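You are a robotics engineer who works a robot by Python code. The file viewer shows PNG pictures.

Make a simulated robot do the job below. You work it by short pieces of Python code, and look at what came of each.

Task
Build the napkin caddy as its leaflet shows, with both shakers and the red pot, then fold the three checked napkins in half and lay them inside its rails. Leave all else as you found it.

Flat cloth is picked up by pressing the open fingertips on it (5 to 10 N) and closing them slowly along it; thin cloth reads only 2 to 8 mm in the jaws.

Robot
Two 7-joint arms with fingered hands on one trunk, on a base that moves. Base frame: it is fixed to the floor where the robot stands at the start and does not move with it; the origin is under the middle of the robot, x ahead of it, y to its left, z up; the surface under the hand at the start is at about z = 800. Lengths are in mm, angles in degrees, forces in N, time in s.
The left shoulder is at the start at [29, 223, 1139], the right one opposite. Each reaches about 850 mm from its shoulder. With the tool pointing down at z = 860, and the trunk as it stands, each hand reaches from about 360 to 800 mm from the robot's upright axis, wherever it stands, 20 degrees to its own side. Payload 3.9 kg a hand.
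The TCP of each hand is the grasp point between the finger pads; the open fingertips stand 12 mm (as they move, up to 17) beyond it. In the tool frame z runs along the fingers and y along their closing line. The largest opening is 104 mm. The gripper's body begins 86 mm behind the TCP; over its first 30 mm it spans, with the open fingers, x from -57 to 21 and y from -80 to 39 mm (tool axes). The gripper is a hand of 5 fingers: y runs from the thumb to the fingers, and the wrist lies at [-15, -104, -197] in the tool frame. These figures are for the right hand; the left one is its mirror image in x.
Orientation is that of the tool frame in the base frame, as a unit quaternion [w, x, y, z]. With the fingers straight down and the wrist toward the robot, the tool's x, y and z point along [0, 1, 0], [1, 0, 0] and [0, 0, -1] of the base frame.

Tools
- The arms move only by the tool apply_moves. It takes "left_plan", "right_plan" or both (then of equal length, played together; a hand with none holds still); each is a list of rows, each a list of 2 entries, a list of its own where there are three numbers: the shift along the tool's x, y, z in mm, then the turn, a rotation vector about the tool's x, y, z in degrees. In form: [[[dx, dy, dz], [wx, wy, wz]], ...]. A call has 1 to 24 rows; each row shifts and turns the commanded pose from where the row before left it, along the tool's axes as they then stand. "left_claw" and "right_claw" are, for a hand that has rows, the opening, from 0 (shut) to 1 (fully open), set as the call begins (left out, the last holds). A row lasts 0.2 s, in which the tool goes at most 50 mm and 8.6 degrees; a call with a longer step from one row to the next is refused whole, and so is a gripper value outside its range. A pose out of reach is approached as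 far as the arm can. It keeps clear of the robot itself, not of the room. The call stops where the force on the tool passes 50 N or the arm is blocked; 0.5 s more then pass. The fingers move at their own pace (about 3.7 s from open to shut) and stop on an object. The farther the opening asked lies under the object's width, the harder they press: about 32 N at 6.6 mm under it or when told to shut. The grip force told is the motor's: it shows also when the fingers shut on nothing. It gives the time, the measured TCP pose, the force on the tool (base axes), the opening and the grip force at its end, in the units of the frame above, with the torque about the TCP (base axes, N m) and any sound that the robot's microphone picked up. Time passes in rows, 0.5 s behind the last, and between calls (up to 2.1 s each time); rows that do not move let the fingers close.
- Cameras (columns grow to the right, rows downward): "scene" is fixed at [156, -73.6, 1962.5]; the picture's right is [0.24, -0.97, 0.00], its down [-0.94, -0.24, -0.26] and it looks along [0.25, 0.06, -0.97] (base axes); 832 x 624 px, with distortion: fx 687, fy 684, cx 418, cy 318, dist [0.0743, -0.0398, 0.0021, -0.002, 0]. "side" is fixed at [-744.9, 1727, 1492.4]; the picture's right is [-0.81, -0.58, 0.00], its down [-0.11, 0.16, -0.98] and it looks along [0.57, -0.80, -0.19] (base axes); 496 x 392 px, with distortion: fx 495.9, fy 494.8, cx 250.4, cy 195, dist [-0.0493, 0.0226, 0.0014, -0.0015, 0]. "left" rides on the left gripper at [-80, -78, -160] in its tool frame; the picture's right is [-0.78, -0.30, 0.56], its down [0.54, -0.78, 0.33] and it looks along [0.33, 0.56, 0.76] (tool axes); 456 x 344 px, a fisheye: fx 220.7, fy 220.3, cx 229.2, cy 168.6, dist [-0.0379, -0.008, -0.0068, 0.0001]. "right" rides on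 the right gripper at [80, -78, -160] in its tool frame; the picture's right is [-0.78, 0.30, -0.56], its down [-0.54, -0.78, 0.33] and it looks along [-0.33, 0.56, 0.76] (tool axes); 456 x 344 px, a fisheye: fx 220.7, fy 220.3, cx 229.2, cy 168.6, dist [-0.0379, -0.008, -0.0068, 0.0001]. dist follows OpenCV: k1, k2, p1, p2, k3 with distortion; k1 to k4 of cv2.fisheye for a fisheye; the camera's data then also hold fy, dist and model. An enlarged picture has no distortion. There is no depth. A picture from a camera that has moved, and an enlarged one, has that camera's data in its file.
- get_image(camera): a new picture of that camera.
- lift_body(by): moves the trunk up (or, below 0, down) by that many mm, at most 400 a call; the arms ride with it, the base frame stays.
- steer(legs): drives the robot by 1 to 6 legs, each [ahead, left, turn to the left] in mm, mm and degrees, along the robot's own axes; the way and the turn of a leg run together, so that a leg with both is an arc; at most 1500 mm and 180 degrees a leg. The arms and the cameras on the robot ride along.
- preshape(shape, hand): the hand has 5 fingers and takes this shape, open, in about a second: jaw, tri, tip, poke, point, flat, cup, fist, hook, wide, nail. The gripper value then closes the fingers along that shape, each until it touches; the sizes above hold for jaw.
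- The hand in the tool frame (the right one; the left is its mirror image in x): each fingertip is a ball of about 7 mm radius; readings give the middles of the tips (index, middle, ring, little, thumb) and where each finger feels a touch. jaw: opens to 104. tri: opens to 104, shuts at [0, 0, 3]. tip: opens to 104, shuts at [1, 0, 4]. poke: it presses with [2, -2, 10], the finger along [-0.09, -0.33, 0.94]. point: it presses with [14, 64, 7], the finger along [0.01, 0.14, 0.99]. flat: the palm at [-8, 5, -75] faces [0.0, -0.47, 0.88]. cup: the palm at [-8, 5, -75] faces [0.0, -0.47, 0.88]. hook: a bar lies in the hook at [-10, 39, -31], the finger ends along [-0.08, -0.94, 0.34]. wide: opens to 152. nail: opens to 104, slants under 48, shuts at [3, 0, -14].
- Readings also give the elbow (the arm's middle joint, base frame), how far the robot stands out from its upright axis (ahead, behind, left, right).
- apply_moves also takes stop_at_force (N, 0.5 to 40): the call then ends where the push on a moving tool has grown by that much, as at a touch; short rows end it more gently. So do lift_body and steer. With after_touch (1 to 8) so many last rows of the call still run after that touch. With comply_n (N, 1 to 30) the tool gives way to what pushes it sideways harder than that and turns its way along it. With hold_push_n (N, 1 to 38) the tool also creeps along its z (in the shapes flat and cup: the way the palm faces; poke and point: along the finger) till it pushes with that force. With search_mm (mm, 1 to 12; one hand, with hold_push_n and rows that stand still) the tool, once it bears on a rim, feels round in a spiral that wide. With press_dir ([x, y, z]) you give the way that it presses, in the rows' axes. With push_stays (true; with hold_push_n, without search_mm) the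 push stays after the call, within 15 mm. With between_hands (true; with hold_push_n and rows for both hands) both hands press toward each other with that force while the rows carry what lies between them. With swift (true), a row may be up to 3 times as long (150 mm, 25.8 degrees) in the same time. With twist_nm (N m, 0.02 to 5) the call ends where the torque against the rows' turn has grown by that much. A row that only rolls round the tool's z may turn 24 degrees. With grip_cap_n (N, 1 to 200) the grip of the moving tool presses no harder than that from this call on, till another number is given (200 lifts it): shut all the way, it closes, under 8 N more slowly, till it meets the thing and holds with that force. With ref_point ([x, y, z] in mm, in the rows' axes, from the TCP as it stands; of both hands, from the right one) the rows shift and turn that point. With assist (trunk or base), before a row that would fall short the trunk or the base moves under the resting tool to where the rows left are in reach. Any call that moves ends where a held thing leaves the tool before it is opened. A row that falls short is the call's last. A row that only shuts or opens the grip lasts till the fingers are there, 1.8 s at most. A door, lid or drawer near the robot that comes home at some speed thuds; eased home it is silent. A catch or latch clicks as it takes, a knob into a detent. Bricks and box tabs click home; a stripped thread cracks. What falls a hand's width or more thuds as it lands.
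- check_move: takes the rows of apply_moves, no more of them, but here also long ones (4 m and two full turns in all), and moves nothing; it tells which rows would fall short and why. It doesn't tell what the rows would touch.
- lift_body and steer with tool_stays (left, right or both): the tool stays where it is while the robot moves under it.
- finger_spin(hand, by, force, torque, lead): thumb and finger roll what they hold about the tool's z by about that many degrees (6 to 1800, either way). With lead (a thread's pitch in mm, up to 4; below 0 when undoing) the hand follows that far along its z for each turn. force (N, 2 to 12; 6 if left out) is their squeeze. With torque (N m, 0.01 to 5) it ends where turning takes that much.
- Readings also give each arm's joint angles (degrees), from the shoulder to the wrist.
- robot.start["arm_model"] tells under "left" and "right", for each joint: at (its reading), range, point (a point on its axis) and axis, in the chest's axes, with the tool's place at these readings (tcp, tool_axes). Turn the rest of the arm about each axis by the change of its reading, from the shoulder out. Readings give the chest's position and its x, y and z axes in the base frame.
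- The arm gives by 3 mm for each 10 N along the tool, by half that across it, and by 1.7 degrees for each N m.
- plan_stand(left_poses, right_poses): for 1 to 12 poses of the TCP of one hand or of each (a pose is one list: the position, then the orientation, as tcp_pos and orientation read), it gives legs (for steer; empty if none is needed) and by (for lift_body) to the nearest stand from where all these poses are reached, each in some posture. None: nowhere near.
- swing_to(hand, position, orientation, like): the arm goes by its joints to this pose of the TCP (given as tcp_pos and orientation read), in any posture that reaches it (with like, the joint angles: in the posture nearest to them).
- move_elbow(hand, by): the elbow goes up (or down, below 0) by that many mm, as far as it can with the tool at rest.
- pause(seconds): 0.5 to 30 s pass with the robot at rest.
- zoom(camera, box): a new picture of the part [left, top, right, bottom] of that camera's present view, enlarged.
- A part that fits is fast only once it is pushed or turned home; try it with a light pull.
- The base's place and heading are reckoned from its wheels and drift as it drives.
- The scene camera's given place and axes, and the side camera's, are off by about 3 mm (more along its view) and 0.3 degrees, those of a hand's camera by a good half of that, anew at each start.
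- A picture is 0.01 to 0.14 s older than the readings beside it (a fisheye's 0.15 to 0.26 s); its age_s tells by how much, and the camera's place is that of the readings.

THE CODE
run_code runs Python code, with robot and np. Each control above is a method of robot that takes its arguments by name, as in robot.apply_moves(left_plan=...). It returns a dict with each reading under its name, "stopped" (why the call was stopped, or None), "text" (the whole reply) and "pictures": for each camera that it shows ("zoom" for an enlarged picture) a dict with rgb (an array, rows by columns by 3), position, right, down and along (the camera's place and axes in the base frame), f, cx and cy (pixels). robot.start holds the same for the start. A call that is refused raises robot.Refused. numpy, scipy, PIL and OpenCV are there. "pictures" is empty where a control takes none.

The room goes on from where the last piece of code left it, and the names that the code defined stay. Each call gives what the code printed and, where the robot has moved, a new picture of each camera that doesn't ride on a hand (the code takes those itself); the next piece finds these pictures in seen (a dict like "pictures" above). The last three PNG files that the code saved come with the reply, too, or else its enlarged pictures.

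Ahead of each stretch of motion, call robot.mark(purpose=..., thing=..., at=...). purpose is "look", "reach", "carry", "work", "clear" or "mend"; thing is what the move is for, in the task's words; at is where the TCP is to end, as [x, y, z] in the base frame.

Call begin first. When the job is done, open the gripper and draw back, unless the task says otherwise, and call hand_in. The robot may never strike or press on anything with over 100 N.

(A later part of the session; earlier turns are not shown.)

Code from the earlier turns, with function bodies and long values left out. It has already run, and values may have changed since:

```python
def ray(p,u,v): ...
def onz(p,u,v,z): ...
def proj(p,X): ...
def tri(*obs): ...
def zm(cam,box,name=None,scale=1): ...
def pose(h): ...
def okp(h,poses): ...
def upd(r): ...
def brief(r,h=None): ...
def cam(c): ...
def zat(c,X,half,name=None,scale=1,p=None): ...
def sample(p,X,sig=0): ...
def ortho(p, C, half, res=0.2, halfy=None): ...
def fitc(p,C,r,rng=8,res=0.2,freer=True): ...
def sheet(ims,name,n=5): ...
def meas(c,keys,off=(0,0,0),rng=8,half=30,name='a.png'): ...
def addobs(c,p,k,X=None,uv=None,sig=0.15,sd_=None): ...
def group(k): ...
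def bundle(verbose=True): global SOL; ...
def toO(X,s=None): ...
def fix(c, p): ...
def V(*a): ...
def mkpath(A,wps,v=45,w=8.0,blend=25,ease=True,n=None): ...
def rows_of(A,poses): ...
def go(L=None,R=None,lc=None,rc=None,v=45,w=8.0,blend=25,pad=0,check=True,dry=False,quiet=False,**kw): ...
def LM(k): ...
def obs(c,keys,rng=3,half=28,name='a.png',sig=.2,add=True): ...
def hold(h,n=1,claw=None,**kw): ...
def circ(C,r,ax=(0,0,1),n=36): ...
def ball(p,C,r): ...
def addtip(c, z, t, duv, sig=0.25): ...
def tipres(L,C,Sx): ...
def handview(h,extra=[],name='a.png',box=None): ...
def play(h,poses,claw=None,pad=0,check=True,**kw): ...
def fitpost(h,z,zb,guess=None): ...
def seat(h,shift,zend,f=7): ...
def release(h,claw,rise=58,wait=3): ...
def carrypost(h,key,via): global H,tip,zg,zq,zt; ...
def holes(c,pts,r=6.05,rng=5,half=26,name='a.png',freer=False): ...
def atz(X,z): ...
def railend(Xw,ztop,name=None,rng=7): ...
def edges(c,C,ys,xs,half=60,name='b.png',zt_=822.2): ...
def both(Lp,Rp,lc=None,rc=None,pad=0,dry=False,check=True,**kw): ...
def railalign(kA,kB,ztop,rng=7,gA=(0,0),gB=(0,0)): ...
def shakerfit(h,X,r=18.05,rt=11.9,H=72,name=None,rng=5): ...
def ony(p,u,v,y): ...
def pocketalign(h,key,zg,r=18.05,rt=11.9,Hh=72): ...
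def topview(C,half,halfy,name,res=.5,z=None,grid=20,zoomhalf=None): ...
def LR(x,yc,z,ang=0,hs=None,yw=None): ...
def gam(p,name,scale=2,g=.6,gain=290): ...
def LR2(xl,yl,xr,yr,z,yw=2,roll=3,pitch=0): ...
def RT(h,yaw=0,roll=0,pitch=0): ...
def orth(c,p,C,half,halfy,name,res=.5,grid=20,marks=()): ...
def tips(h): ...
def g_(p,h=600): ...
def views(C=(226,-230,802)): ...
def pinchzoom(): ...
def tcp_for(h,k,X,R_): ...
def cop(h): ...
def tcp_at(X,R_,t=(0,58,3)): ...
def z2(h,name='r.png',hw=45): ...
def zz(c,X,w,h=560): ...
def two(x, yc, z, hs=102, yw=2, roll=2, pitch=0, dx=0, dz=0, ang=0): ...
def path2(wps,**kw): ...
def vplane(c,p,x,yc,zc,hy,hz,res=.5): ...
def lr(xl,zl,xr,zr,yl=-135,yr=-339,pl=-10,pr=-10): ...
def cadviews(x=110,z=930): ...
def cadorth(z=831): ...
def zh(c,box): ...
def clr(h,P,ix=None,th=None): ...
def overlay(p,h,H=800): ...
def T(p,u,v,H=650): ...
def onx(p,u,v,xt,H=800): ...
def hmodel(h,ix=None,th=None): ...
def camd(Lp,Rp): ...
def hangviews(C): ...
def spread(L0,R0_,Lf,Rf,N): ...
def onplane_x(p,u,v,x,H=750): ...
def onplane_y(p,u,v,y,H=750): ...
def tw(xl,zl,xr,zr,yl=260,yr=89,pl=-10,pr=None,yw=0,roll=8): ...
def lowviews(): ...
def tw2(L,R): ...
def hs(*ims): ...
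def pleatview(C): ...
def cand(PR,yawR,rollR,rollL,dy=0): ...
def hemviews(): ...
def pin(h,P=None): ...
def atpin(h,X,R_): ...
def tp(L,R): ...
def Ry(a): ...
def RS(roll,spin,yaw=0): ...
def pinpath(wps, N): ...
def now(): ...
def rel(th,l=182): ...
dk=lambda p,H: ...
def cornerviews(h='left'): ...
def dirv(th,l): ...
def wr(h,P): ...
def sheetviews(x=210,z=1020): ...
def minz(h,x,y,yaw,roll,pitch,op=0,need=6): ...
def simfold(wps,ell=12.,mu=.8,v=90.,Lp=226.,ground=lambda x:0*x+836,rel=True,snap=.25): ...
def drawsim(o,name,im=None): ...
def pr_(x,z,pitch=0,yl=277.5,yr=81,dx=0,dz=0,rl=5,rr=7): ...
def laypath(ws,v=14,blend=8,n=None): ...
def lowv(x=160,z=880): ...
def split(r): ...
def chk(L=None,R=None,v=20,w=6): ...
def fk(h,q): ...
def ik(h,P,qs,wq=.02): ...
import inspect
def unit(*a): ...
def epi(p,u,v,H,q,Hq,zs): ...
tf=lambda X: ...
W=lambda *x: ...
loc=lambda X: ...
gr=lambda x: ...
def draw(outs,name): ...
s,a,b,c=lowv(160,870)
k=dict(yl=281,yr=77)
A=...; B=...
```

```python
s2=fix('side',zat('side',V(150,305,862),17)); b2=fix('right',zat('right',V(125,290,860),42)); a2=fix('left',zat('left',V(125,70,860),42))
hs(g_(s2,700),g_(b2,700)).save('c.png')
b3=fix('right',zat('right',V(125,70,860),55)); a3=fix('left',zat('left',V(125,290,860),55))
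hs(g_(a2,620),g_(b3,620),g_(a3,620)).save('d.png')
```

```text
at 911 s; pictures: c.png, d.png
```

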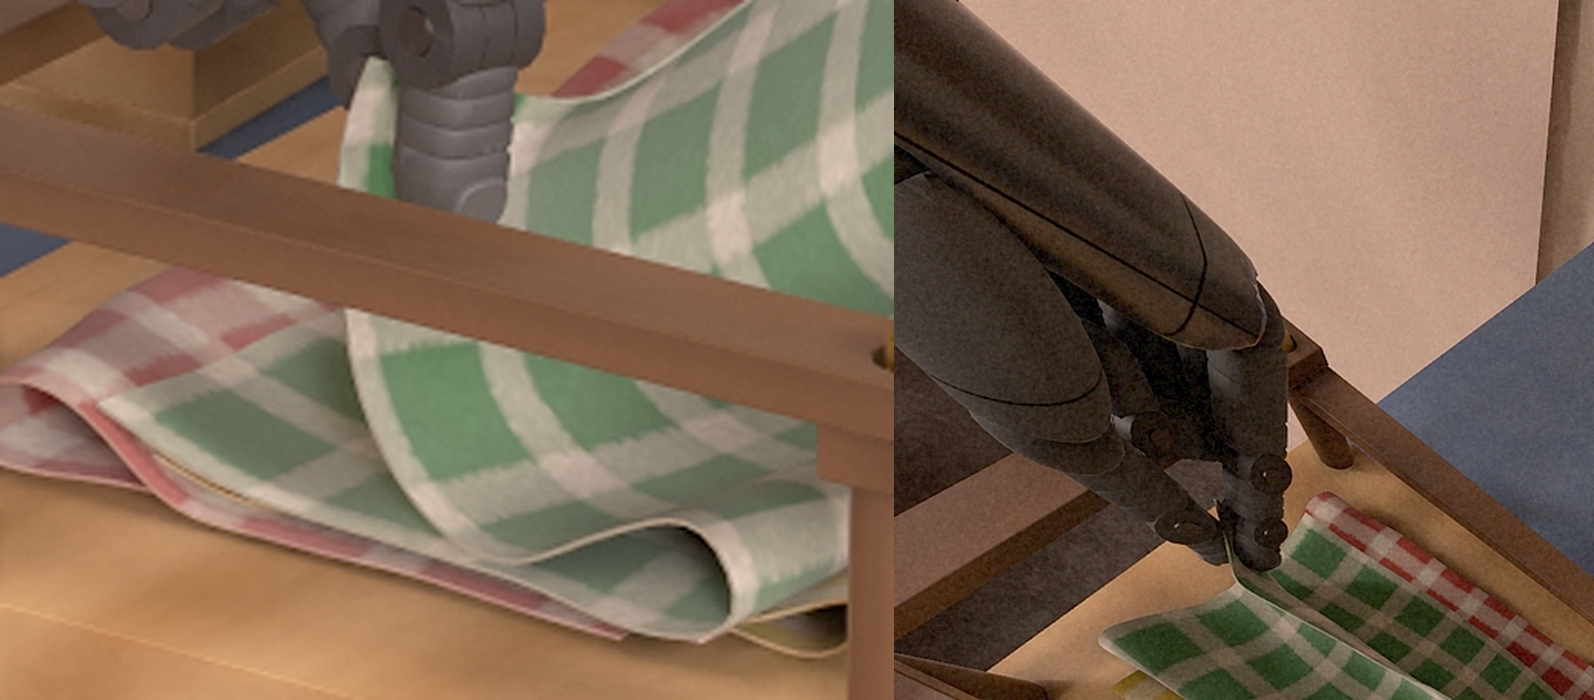

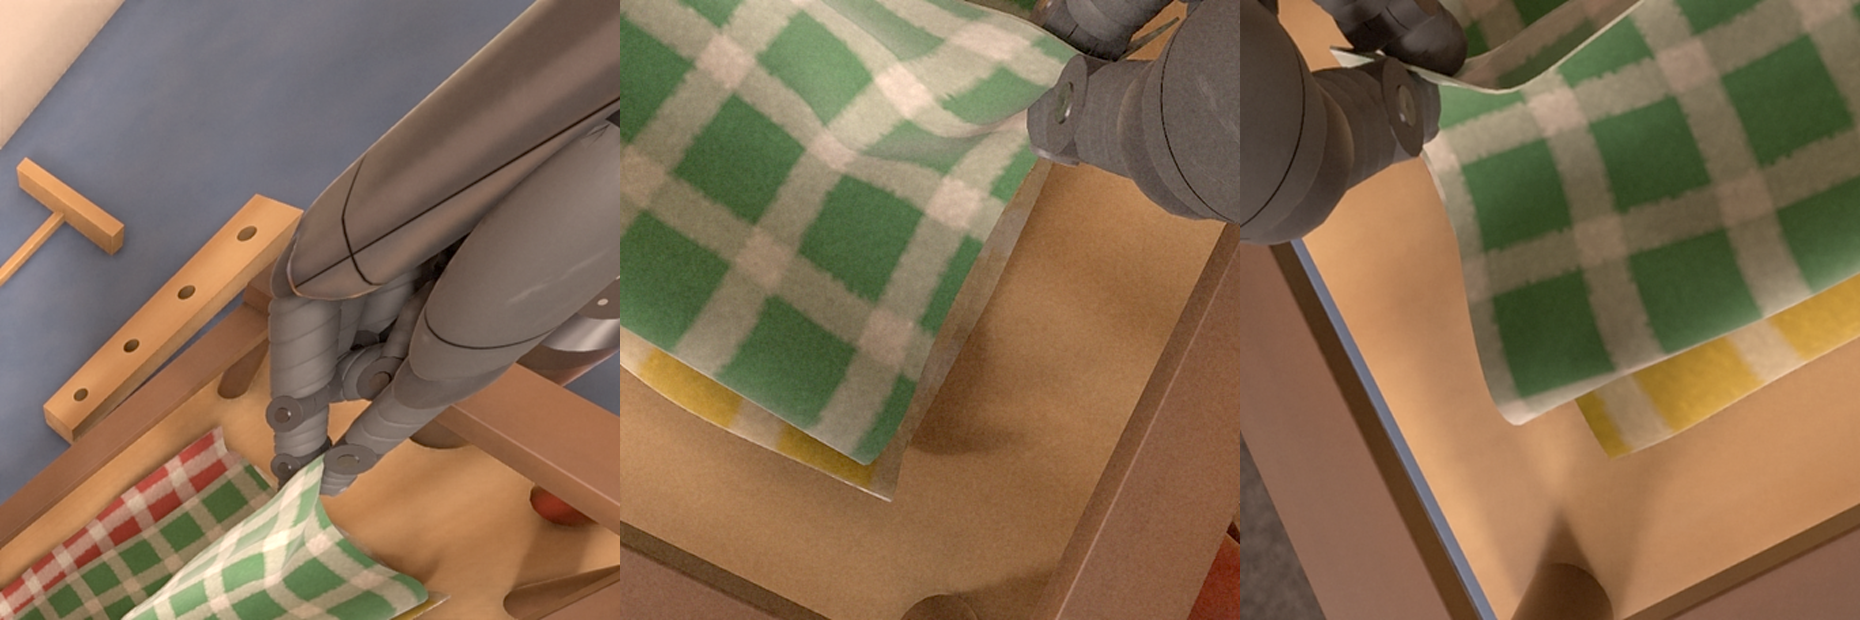

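```python
for nm,uv in [('sil',(215,445)),('g/w',(245,365)),('x1',(265,335)),('x2',(340,200)),('x1b',(140,265)),('x2b',(212,155)),('x1c',(20,185)),('x2c',(100,60)),('x3b',(280,85)),('x4b',(350,40))]:
    o,d=ray(*T(b3,*uv,620))
    print(nm,[((o+d*(z-o[2])/d[2]).round(0).tolist(),(proj(a,o+d*(z-o[2])/d[2])[0]*800/456).round(0).tolist()) for z in (848,856,864,875,890)])
for nm,uv in [('sil',(275,418)),('x1',(360,240)),('x2',(310,115)),('x1b',(505,195)),('x2b',(455,65))]:
    o,d=ray(*T(a3,*uv,620))
    print(nm,[((o+d*(z-o[2])/d[2]).round(0).tolist(),(proj(b,o+d*(z-o[2])/d[2])[0]*800/456).round(0).tolist()) for z in (844,852,860,870)])
a4=fix('left',zm('left',[200,70,440,310])); b4=fix('right',zm('right',[20,70,260,310]))
hs(g_(a4,900),g_(b4,900)).save('c.png')
```

```text
sil [([87.0, 69.0, 848.0], [857.0, 200.0]), ([89.0, 71.0, 856.0], [869.0, 193.0]), ([91.0, 74.0, 864.0], [882.0, 186.0]), ([93.0, 77.0, 875.0], [902.0, 175.0]), ([97.0, 81.0, 890.0], [934.0, 158.0])]
g/w [([102.0, 72.0, 848.0], [802.0, 168.0]), ([103.0, 74.0, 856.0], [813.0, 161.0]), ([104.0, 76.0, 864.0], [825.0, 154.0]), ([106.0, 79.0, 875.0], [844.0, 143.0]), ([109.0, 84.0, 890.0], [874.0, 126.0])]
x1 [([108.0, 71.0, 848.0], [785.0, 151.0]), ([109.0, 74.0, 856.0], [796.0, 144.0]), ([110.0, 76.0, 864.0], [808.0, 137.0]), ([112.0, 79.0, 875.0], [826.0, 127.0]), ([114.0, 83.0, 890.0], [855.0, 110.0])]
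x2 [([138.0, 72.0, 848.0], [703.0, 85.0]), ([138.0, 74.0, 856.0], [713.0, 78.0]), ([138.0, 76.0, 864.0], [724.0, 71.0]), ([138.0, 80.0, 875.0], [741.0, 61.0]), ([138.0, 84.0, 890.0], [768.0, 44.0])]
x1b [([108.0, 100.0, 848.0], [686.0, 206.0]), ([109.0, 101.0, 856.0], [696.0, 200.0]), ([110.0, 103.0, 864.0], [707.0, 194.0]), ([112.0, 104.0, 875.0], [724.0, 184.0]), ([114.0, 107.0, 890.0], [751.0, 169.0])]
x2b [([132.0, 100.0, 848.0], [628.0, 150.0]), ([133.0, 101.0, 856.0], [638.0, 144.0]), ([133.0, 102.0, 864.0], [648.0, 137.0]), ([133.0, 104.0, 875.0], [664.0, 128.0]), ([133.0, 106.0, 890.0], [689.0, 112.0])]
x1c [([110.0, 128.0, 848.0], [595.0, 251.0]), ([111.0, 128.0, 856.0], [604.0, 245.0]), ([112.0, 128.0, 864.0], [615.0, 239.0]), ([114.0, 128.0, 875.0], [630.0, 230.0]), ([115.0, 129.0, 890.0], [655.0, 216.0])]
x2c [([137.0, 128.0, 848.0], [534.0, 191.0]), ([137.0, 129.0, 856.0], [542.0, 186.0]), ([137.0, 129.0, 864.0], [552.0, 180.0]), ([137.0, 129.0, 875.0], [566.0, 171.0]), ([137.0, 130.0, 890.0], [589.0, 156.0])]
x3b [([151.0, 95.0, 848.0], [598.0, 102.0]), ([150.0, 97.0, 856.0], [607.0, 96.0]), ([150.0, 98.0, 864.0], [617.0, 89.0]), ([149.0, 100.0, 875.0], [632.0, 79.0]), ([148.0, 103.0, 890.0], [656.0, 64.0])]
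x4b [([166.0, 88.0, 848.0], [586.0, 56.0]), ([165.0, 89.0, 856.0], [595.0, 50.0]), ([164.0, 91.0, 864.0], [604.0, 43.0]), ([163.0, 93.0, 875.0], [619.0, 33.0]), ([161.0, 97.0, 890.0], [642.0, 17.0])]
sil [([99.0, 314.0, 844.0], [-41.0, 195.0]), ([100.0, 311.0, 852.0], [-52.0, 189.0]), ([101.0, 307.0, 860.0], [-64.0, 183.0]), ([103.0, 303.0, 870.0], [-80.0, 174.0])]
x1 [([120.0, 279.0, 844.0], [134.0, 211.0]), ([121.0, 277.0, 852.0], [125.0, 206.0]), ([121.0, 274.0, 860.0], [115.0, 200.0]), ([122.0, 272.0, 870.0], [101.0, 192.0])]
x2 [([147.0, 274.0, 844.0], [210.0, 164.0]), ([146.0, 272.0, 852.0], [202.0, 159.0]), ([146.0, 270.0, 860.0], [192.0, 153.0]), ([145.0, 267.0, 870.0], [179.0, 146.0])]
x1b [([114.0, 249.0, 844.0], [209.0, 277.0]), ([115.0, 248.0, 852.0], [200.0, 272.0]), ([115.0, 246.0, 860.0], [190.0, 266.0]), ([116.0, 245.0, 870.0], [177.0, 259.0])]
x2b [([140.0, 243.0, 844.0], [281.0, 230.0]), ([140.0, 242.0, 852.0], [273.0, 226.0]), ([140.0, 241.0, 860.0], [264.0, 220.0]), ([139.0, 240.0, 870.0], [252.0, 213.0])]
at 911 s; pictures: c.png
```

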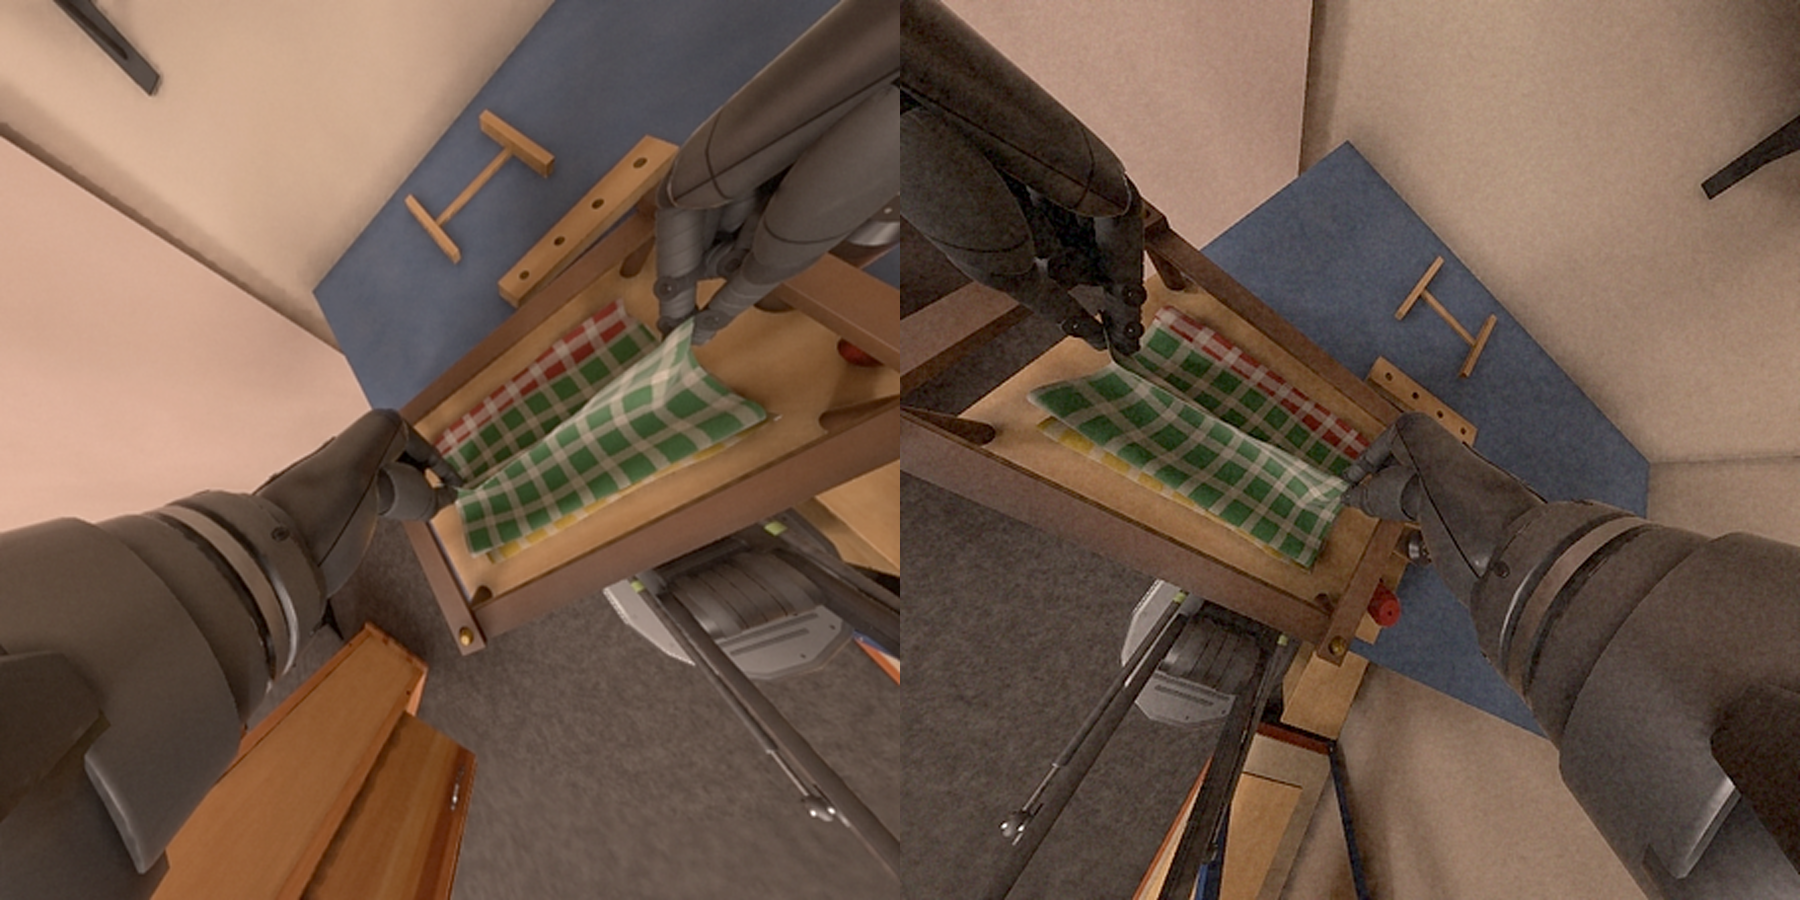

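```python
k=dict(yl=281.5,yr=77)
A,B=laypath([pr_(172,882,20,dx=0,dz=2,**k),pr_(186,890,22,dz=2,**k),pr_(195,911,20,**k),pr_(195,958,10,**k)],v=9,blend=6)
cl=[(clr('left',P,ix=15,th=-15)[0][0],clr('right',Q,ix=15,th=-15)[0][0]) for P,Q in zip(A,B)]
print([(x[0][0],float(x[0][1][0]),x[1][0],float(x[1][1][0])) for x in cl])
if min(min(x[0][1][0],x[1][1][0]) for x in cl)>6:
    robot.mark(purpose='clear',thing='green napkin: let go and lift the hands out',at=B[-1][0].round(0).tolist())
    r=both([pose('left')]+A,[pose('right')]+B,lc=.15,rc=.15,pad=2)
    s,a,b,c=lowv(160,880)
```

```text
rows 12 clear 9.9 camd 83.0 dist [205. 205. 205. 204.] 204.5
[('ls', 10.3, 'rs', 9.9), ('ls', 12.7, 'rs', 12.0), ('ls', 16.2, 'rs', 15.2), ('ls', 22.4, 'rs', 20.9), ('far', 26.7, 'far', 24.9), ('far', 31.6, 'far', 29.8), ('ls', 38.2, 'far', 37.5), ('ls', 43.4, 'far', 45.6), ('ls', 49.6, 'far', 53.3), ('ls', 56.4, 'rs', 59.9), ('ls', 63.6, 'rs', 67.1), ('ls', 67.4, 'rs', 70.8)]
left pos [195.0, 282.9, 961.8] F [0.7, -0.3, -0.3] T [0.04, 0.09, -0.01] open 15.9 grip 0.2 q [104.8, 62.5, -96.6, 105.1, 81.7, -67.5, 42.3] elbow [-112.0, 505.0, 1164.0]
right pos [196.0, 79.0, 961.6] F [0.3, 1.0, -0.4] T [-0.08, 0.05, -0.02] open 17.7 grip 0.0 q [96.1, 10.5, -85.8, 89.3, 67.5, -81.8, 78.7] elbow [56.0, -261.0, 1148.0]
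t 915.3 stopped None base [-302.7, 1.6, 0.8] chest [-310.9, 0.3, 1137.0]
  > left joints allow a turn about the tool's z of: [130.0, -150.0]
  > right joints allow a turn about the tool's z of: [90.0, -130.0]
[[-1.2, 15.0, 4.3], [9.7, -3.8, -46.6], [25.4, -7.0, -55.3], [35.9, -8.1, -61.6], [0.4, -16.1, 2.3]] [[-0.4, 14.8, 4.0], [-9.3, -4.5, -47.3], [-25.1, -6.7, -54.8], [-37.0, -8.0, -62.6], [-0.8, -15.9, 3.2]]
at 915 s; pictures: scene, side, l.png, r.png
```

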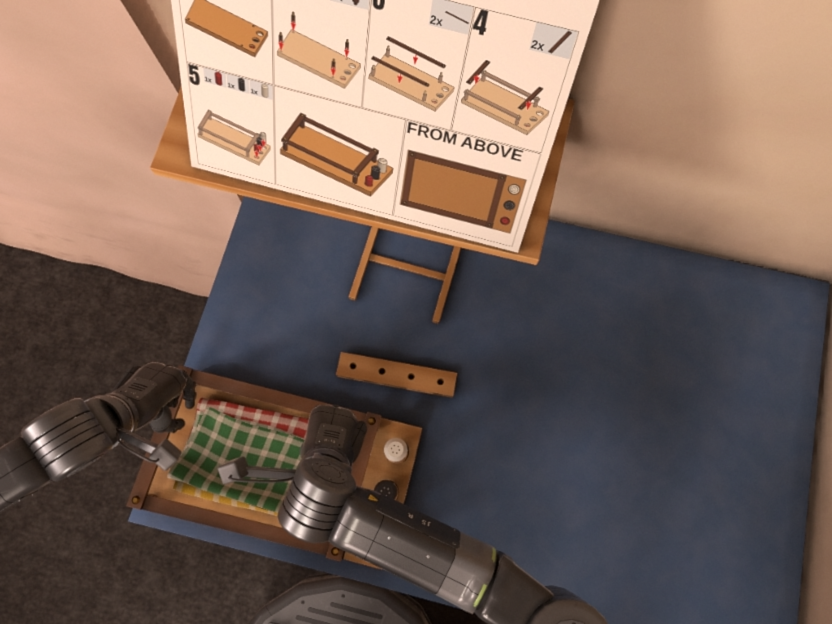

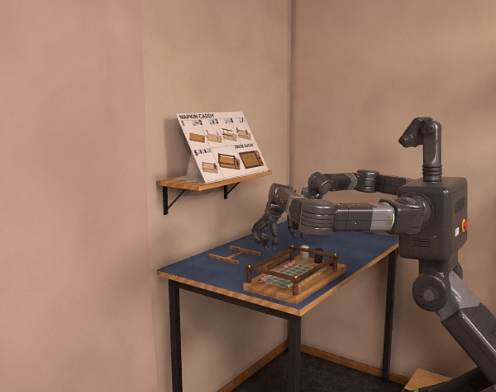

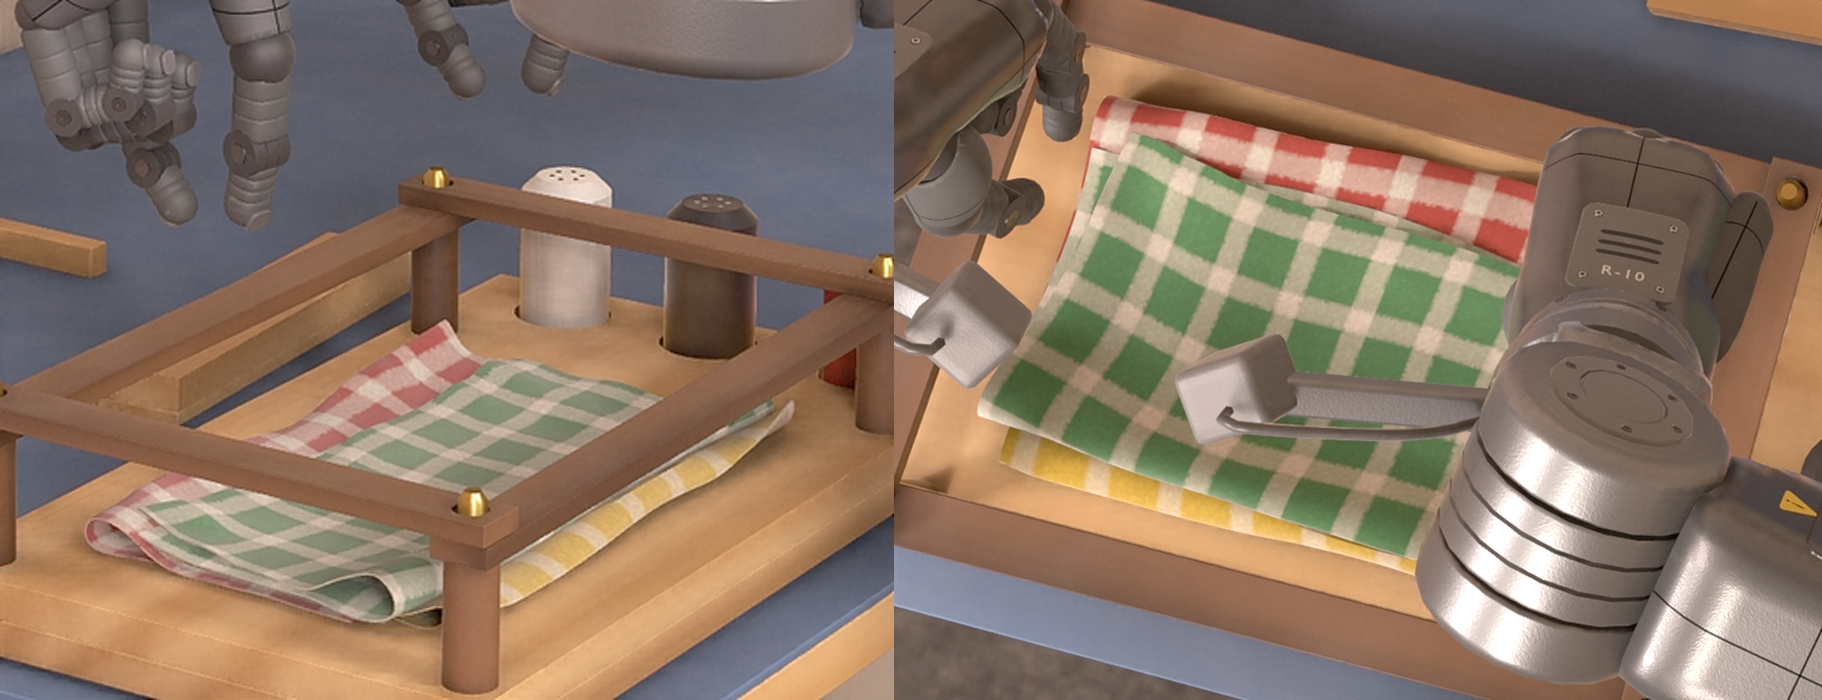

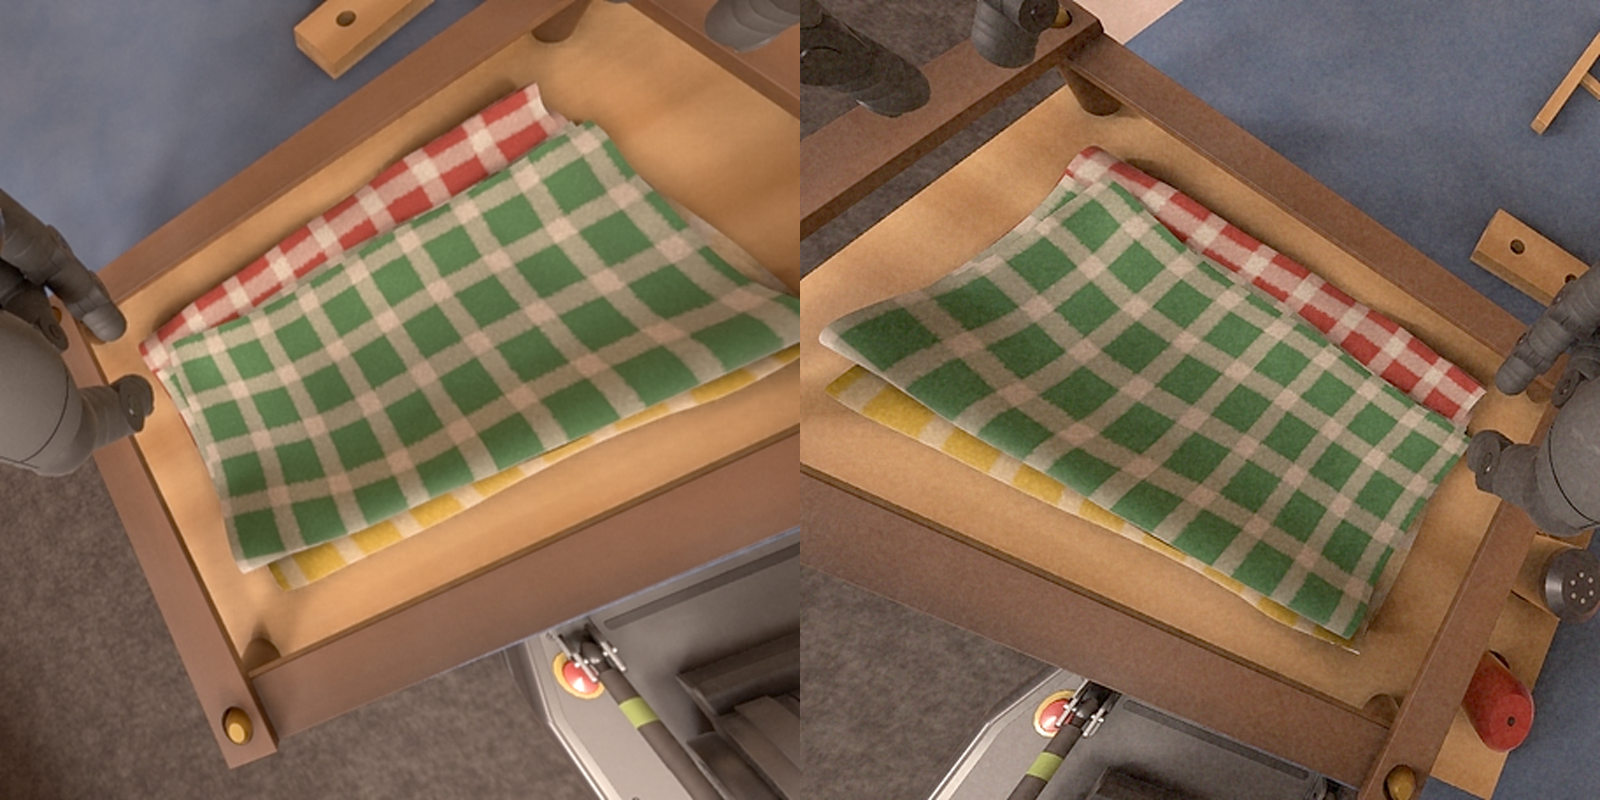

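```python
Lw=[(V(185,305,1015),RT('left',0,8,5)),(V(130,400,1080),RT('left',0,10,0))]
Rw=[(V(185,45,1015),RT('right',0,8,5)),(V(130,-220,1080),RT('right',0,10,0))]
robot.mark(purpose='clear',thing='napkin caddy: draw both hands back',at=[130,-220,1080])
r=go(L=Lw,R=Rw,lc=1,rc=1,v=28,blend=25,pad=2)
topview(V(158,150,845),135,250,'t.png',res=.4)
s=fix('side',zat('side',V(158,150,860),40)); c=fix('scene',zat('scene',V(158,150,850),125))
hs(g_(s,700),g_(c,700)).save('c.png')
```

```text
left pos [129.2, 398.5, 1079.8] F [0.6, 0.2, -0.1] T [-0.02, 0.09, -0.04] open 91.6 grip 0.1 q [114.1, 85.2, -85.1, 109.1, 92.1, -75.4, 28.0] elbow [-235.0, 547.0, 1152.0]
right pos [128.4, -220.0, 1080.7] F [-0.2, 0.6, 0.2] T [-0.03, 0.0, -0.05] open 98.9 grip 0.2 q [104.0, 66.0, -72.0, 124.9, 80.7, -83.8, 63.6] elbow [-120.0, -514.0, 1166.0]
t 919.3 stopped None base [-302.7, 1.6, 0.8] chest [-312.4, -0.9, 1136.3]
  > left joints allow a turn about the tool's z of: [120.0, -150.0]
  > right joints allow a turn about the tool's z of: [140.0, -210.0]
at 923 s; pictures: scene, side, t.png, c.png
```

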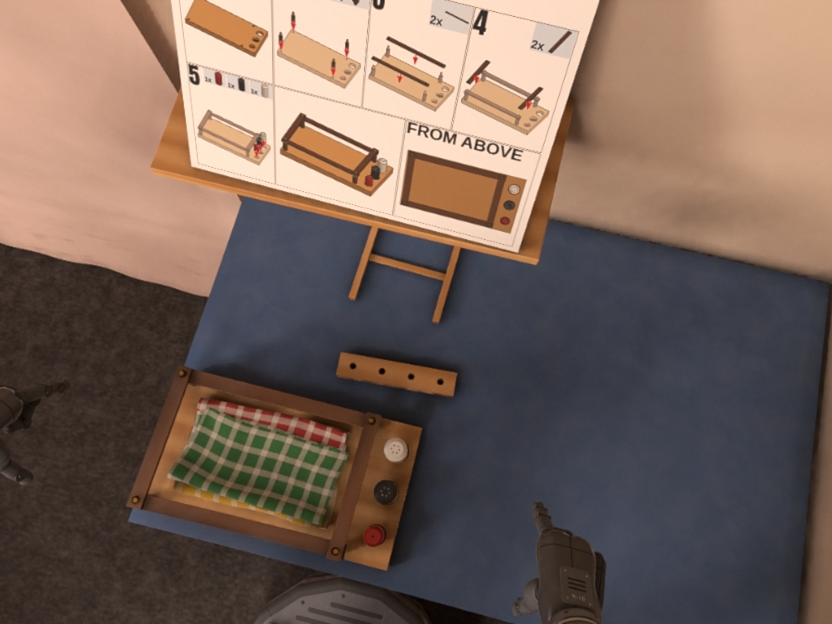

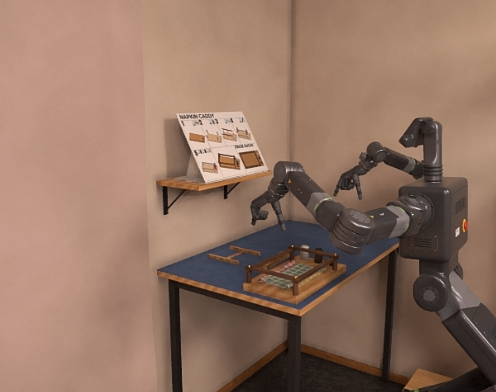

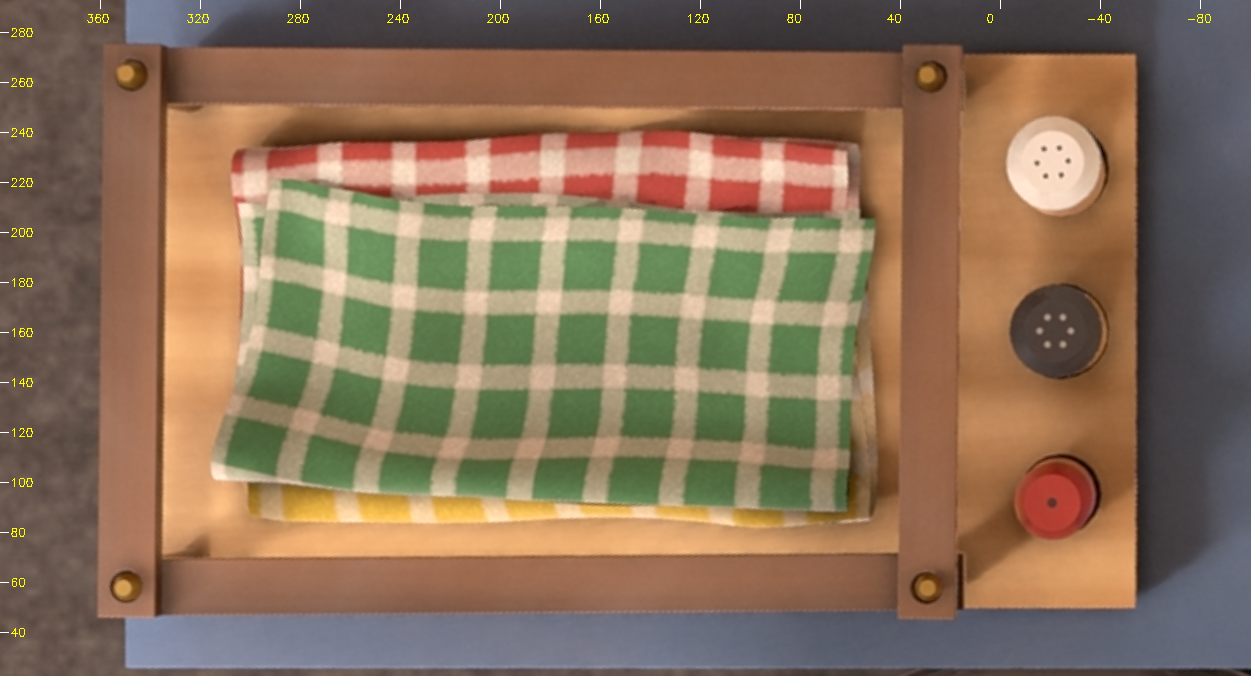

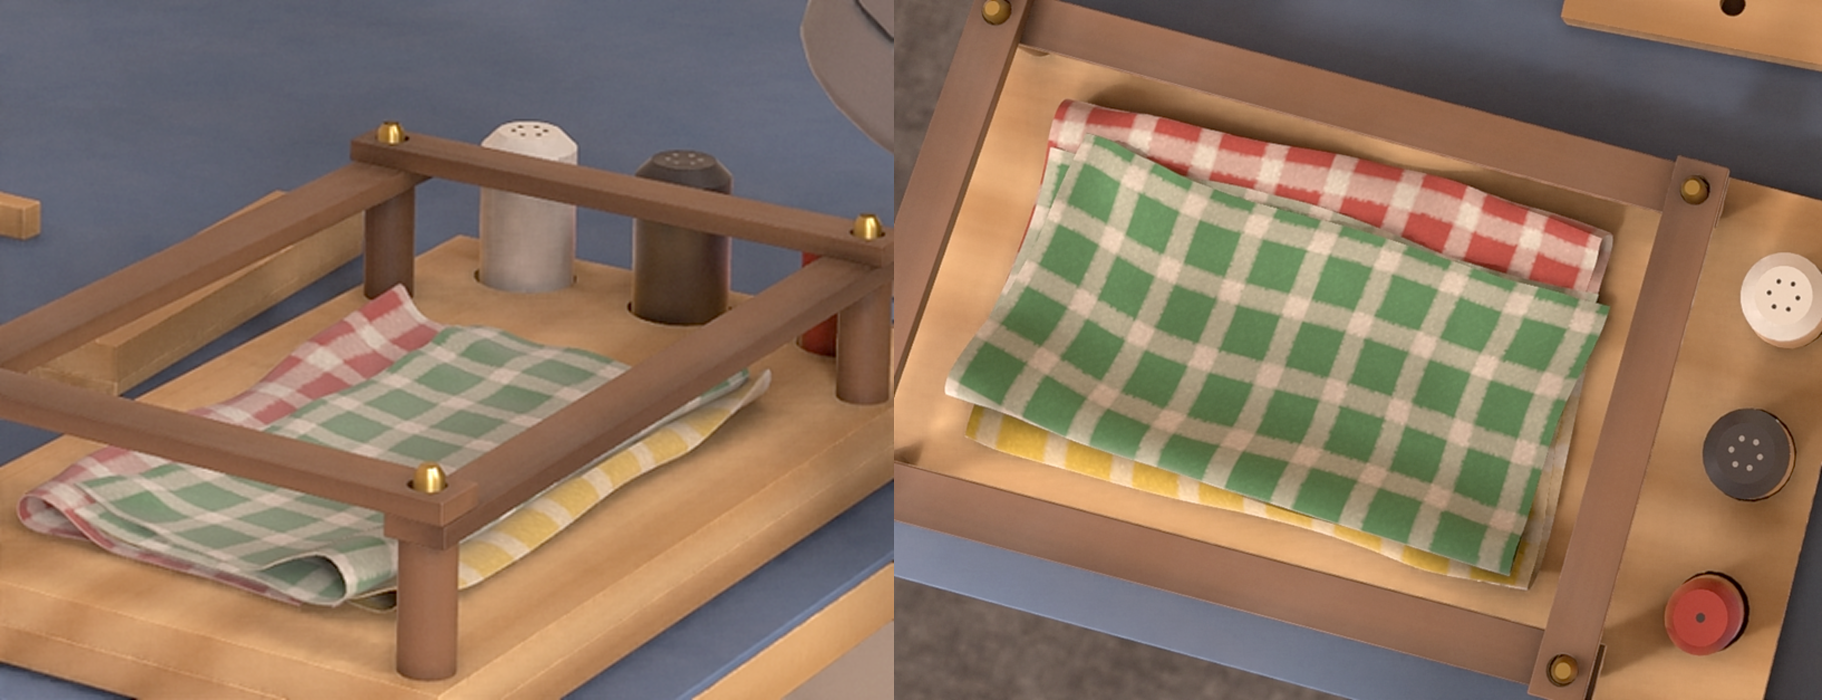

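```python
p0=robot.start['pictures']; p1=robot.get_image(camera='scene')['pictures']['scene']; s1=robot.get_image(camera='side')['pictures']['side']
hs(p0['scene']['rgb'],p1['rgb']).save('a.png')
hs(g_(p0['side'],620),g_(s1,620)).save('b.png')
lf=robot.zoom(camera='scene',box=[170,0,610,260])['pictures']['zoom']
hs(g_(lf,800)).save('c.png')
```

```text
at 927 s; pictures: a.png, b.png, c.png
```

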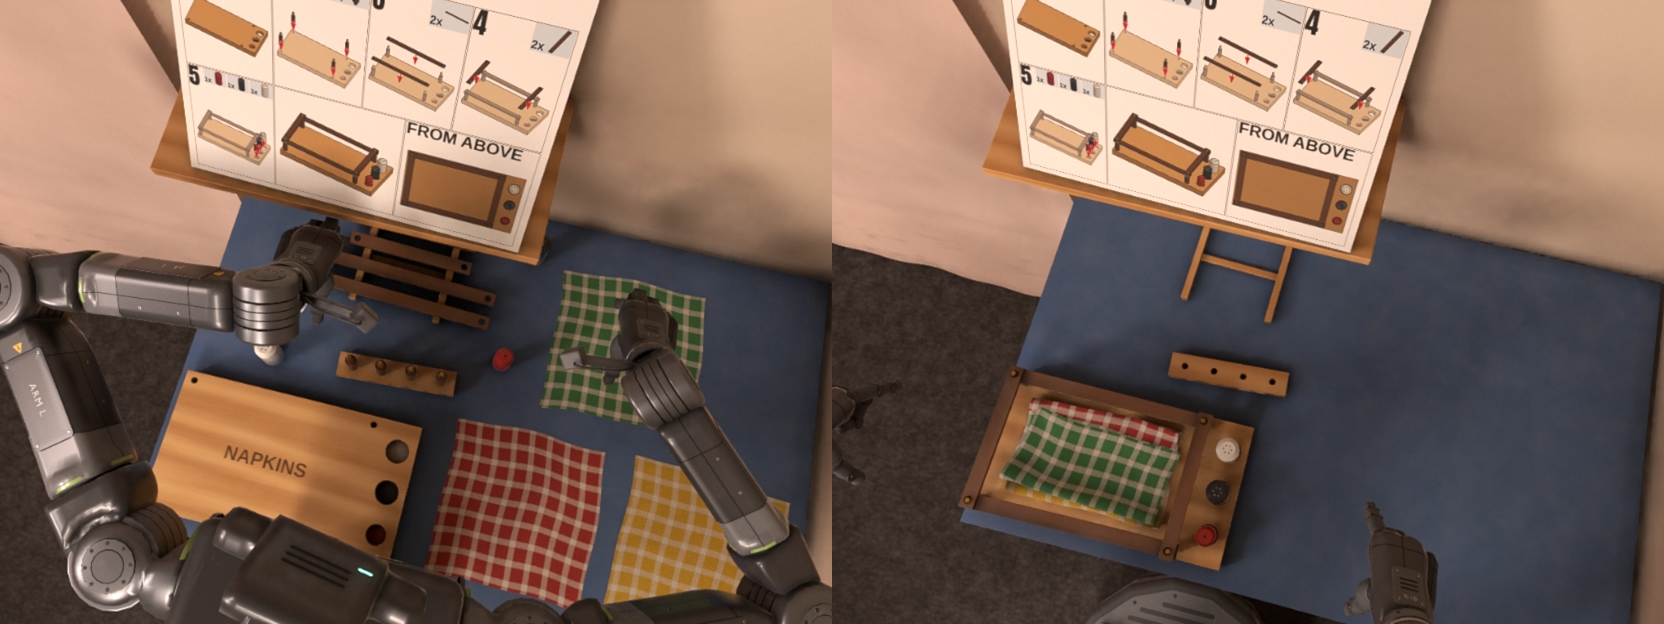

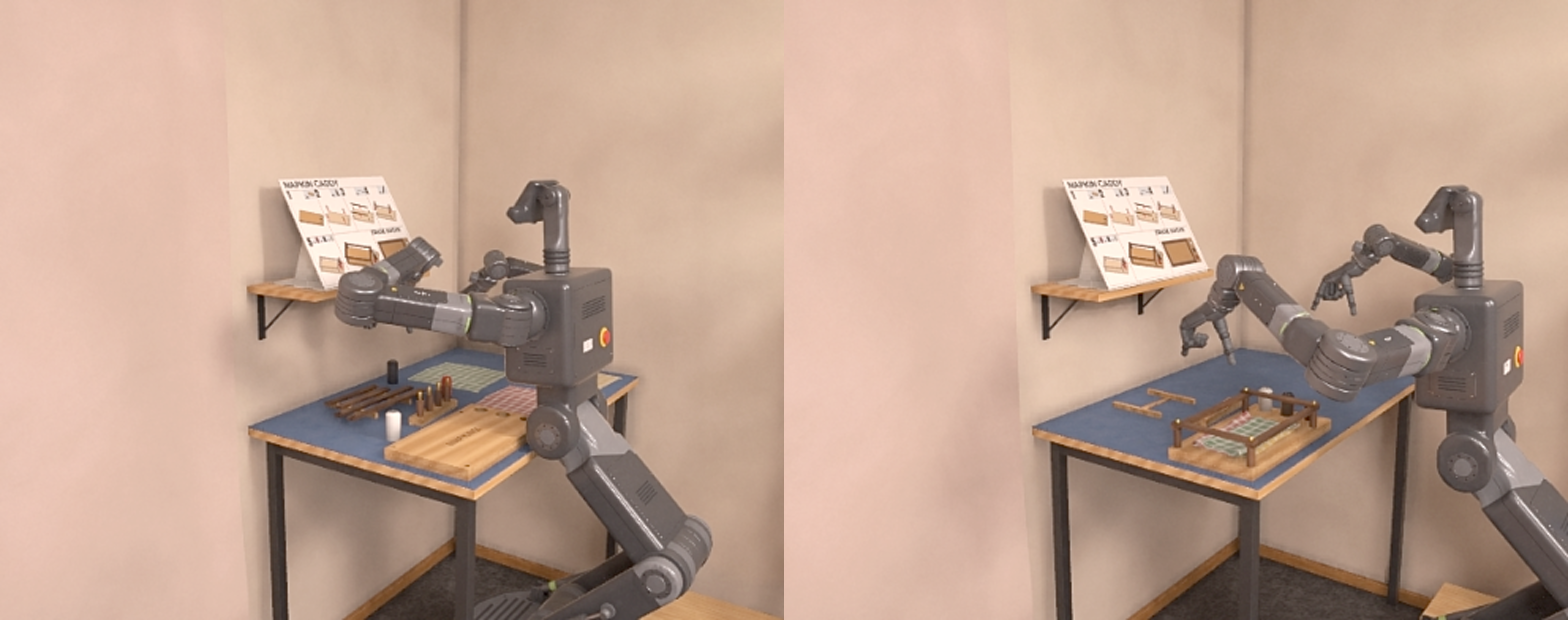

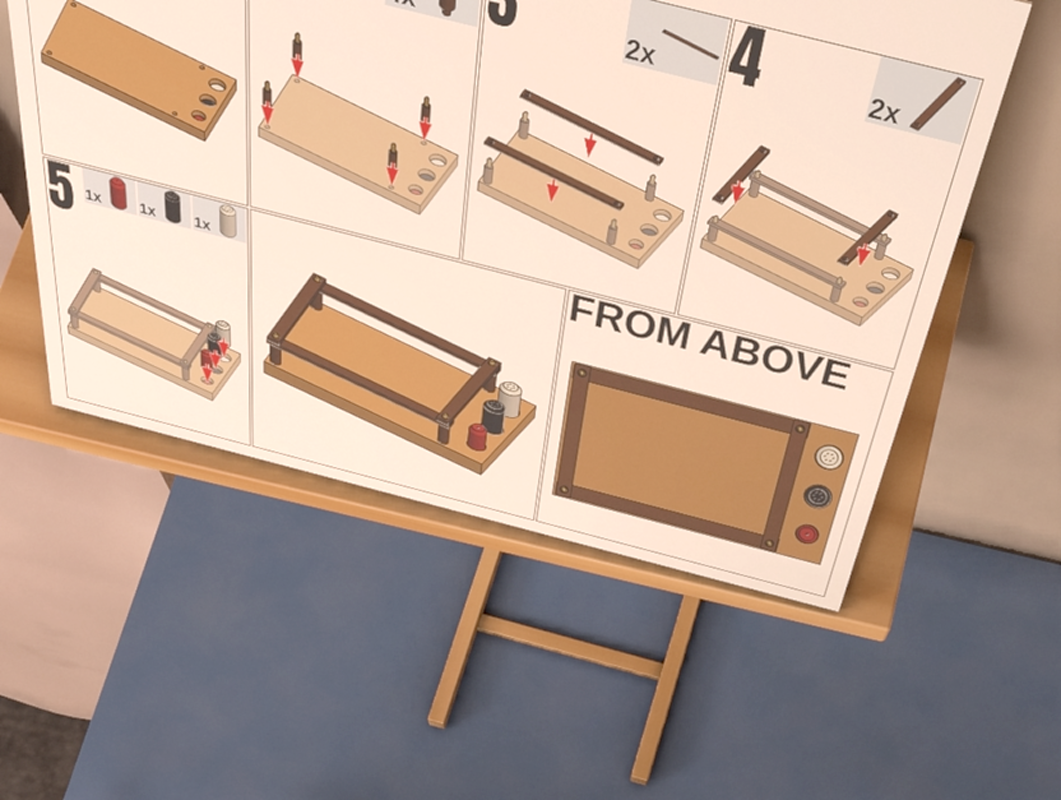

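Request:
hand_in()

```text
Handed in.
```

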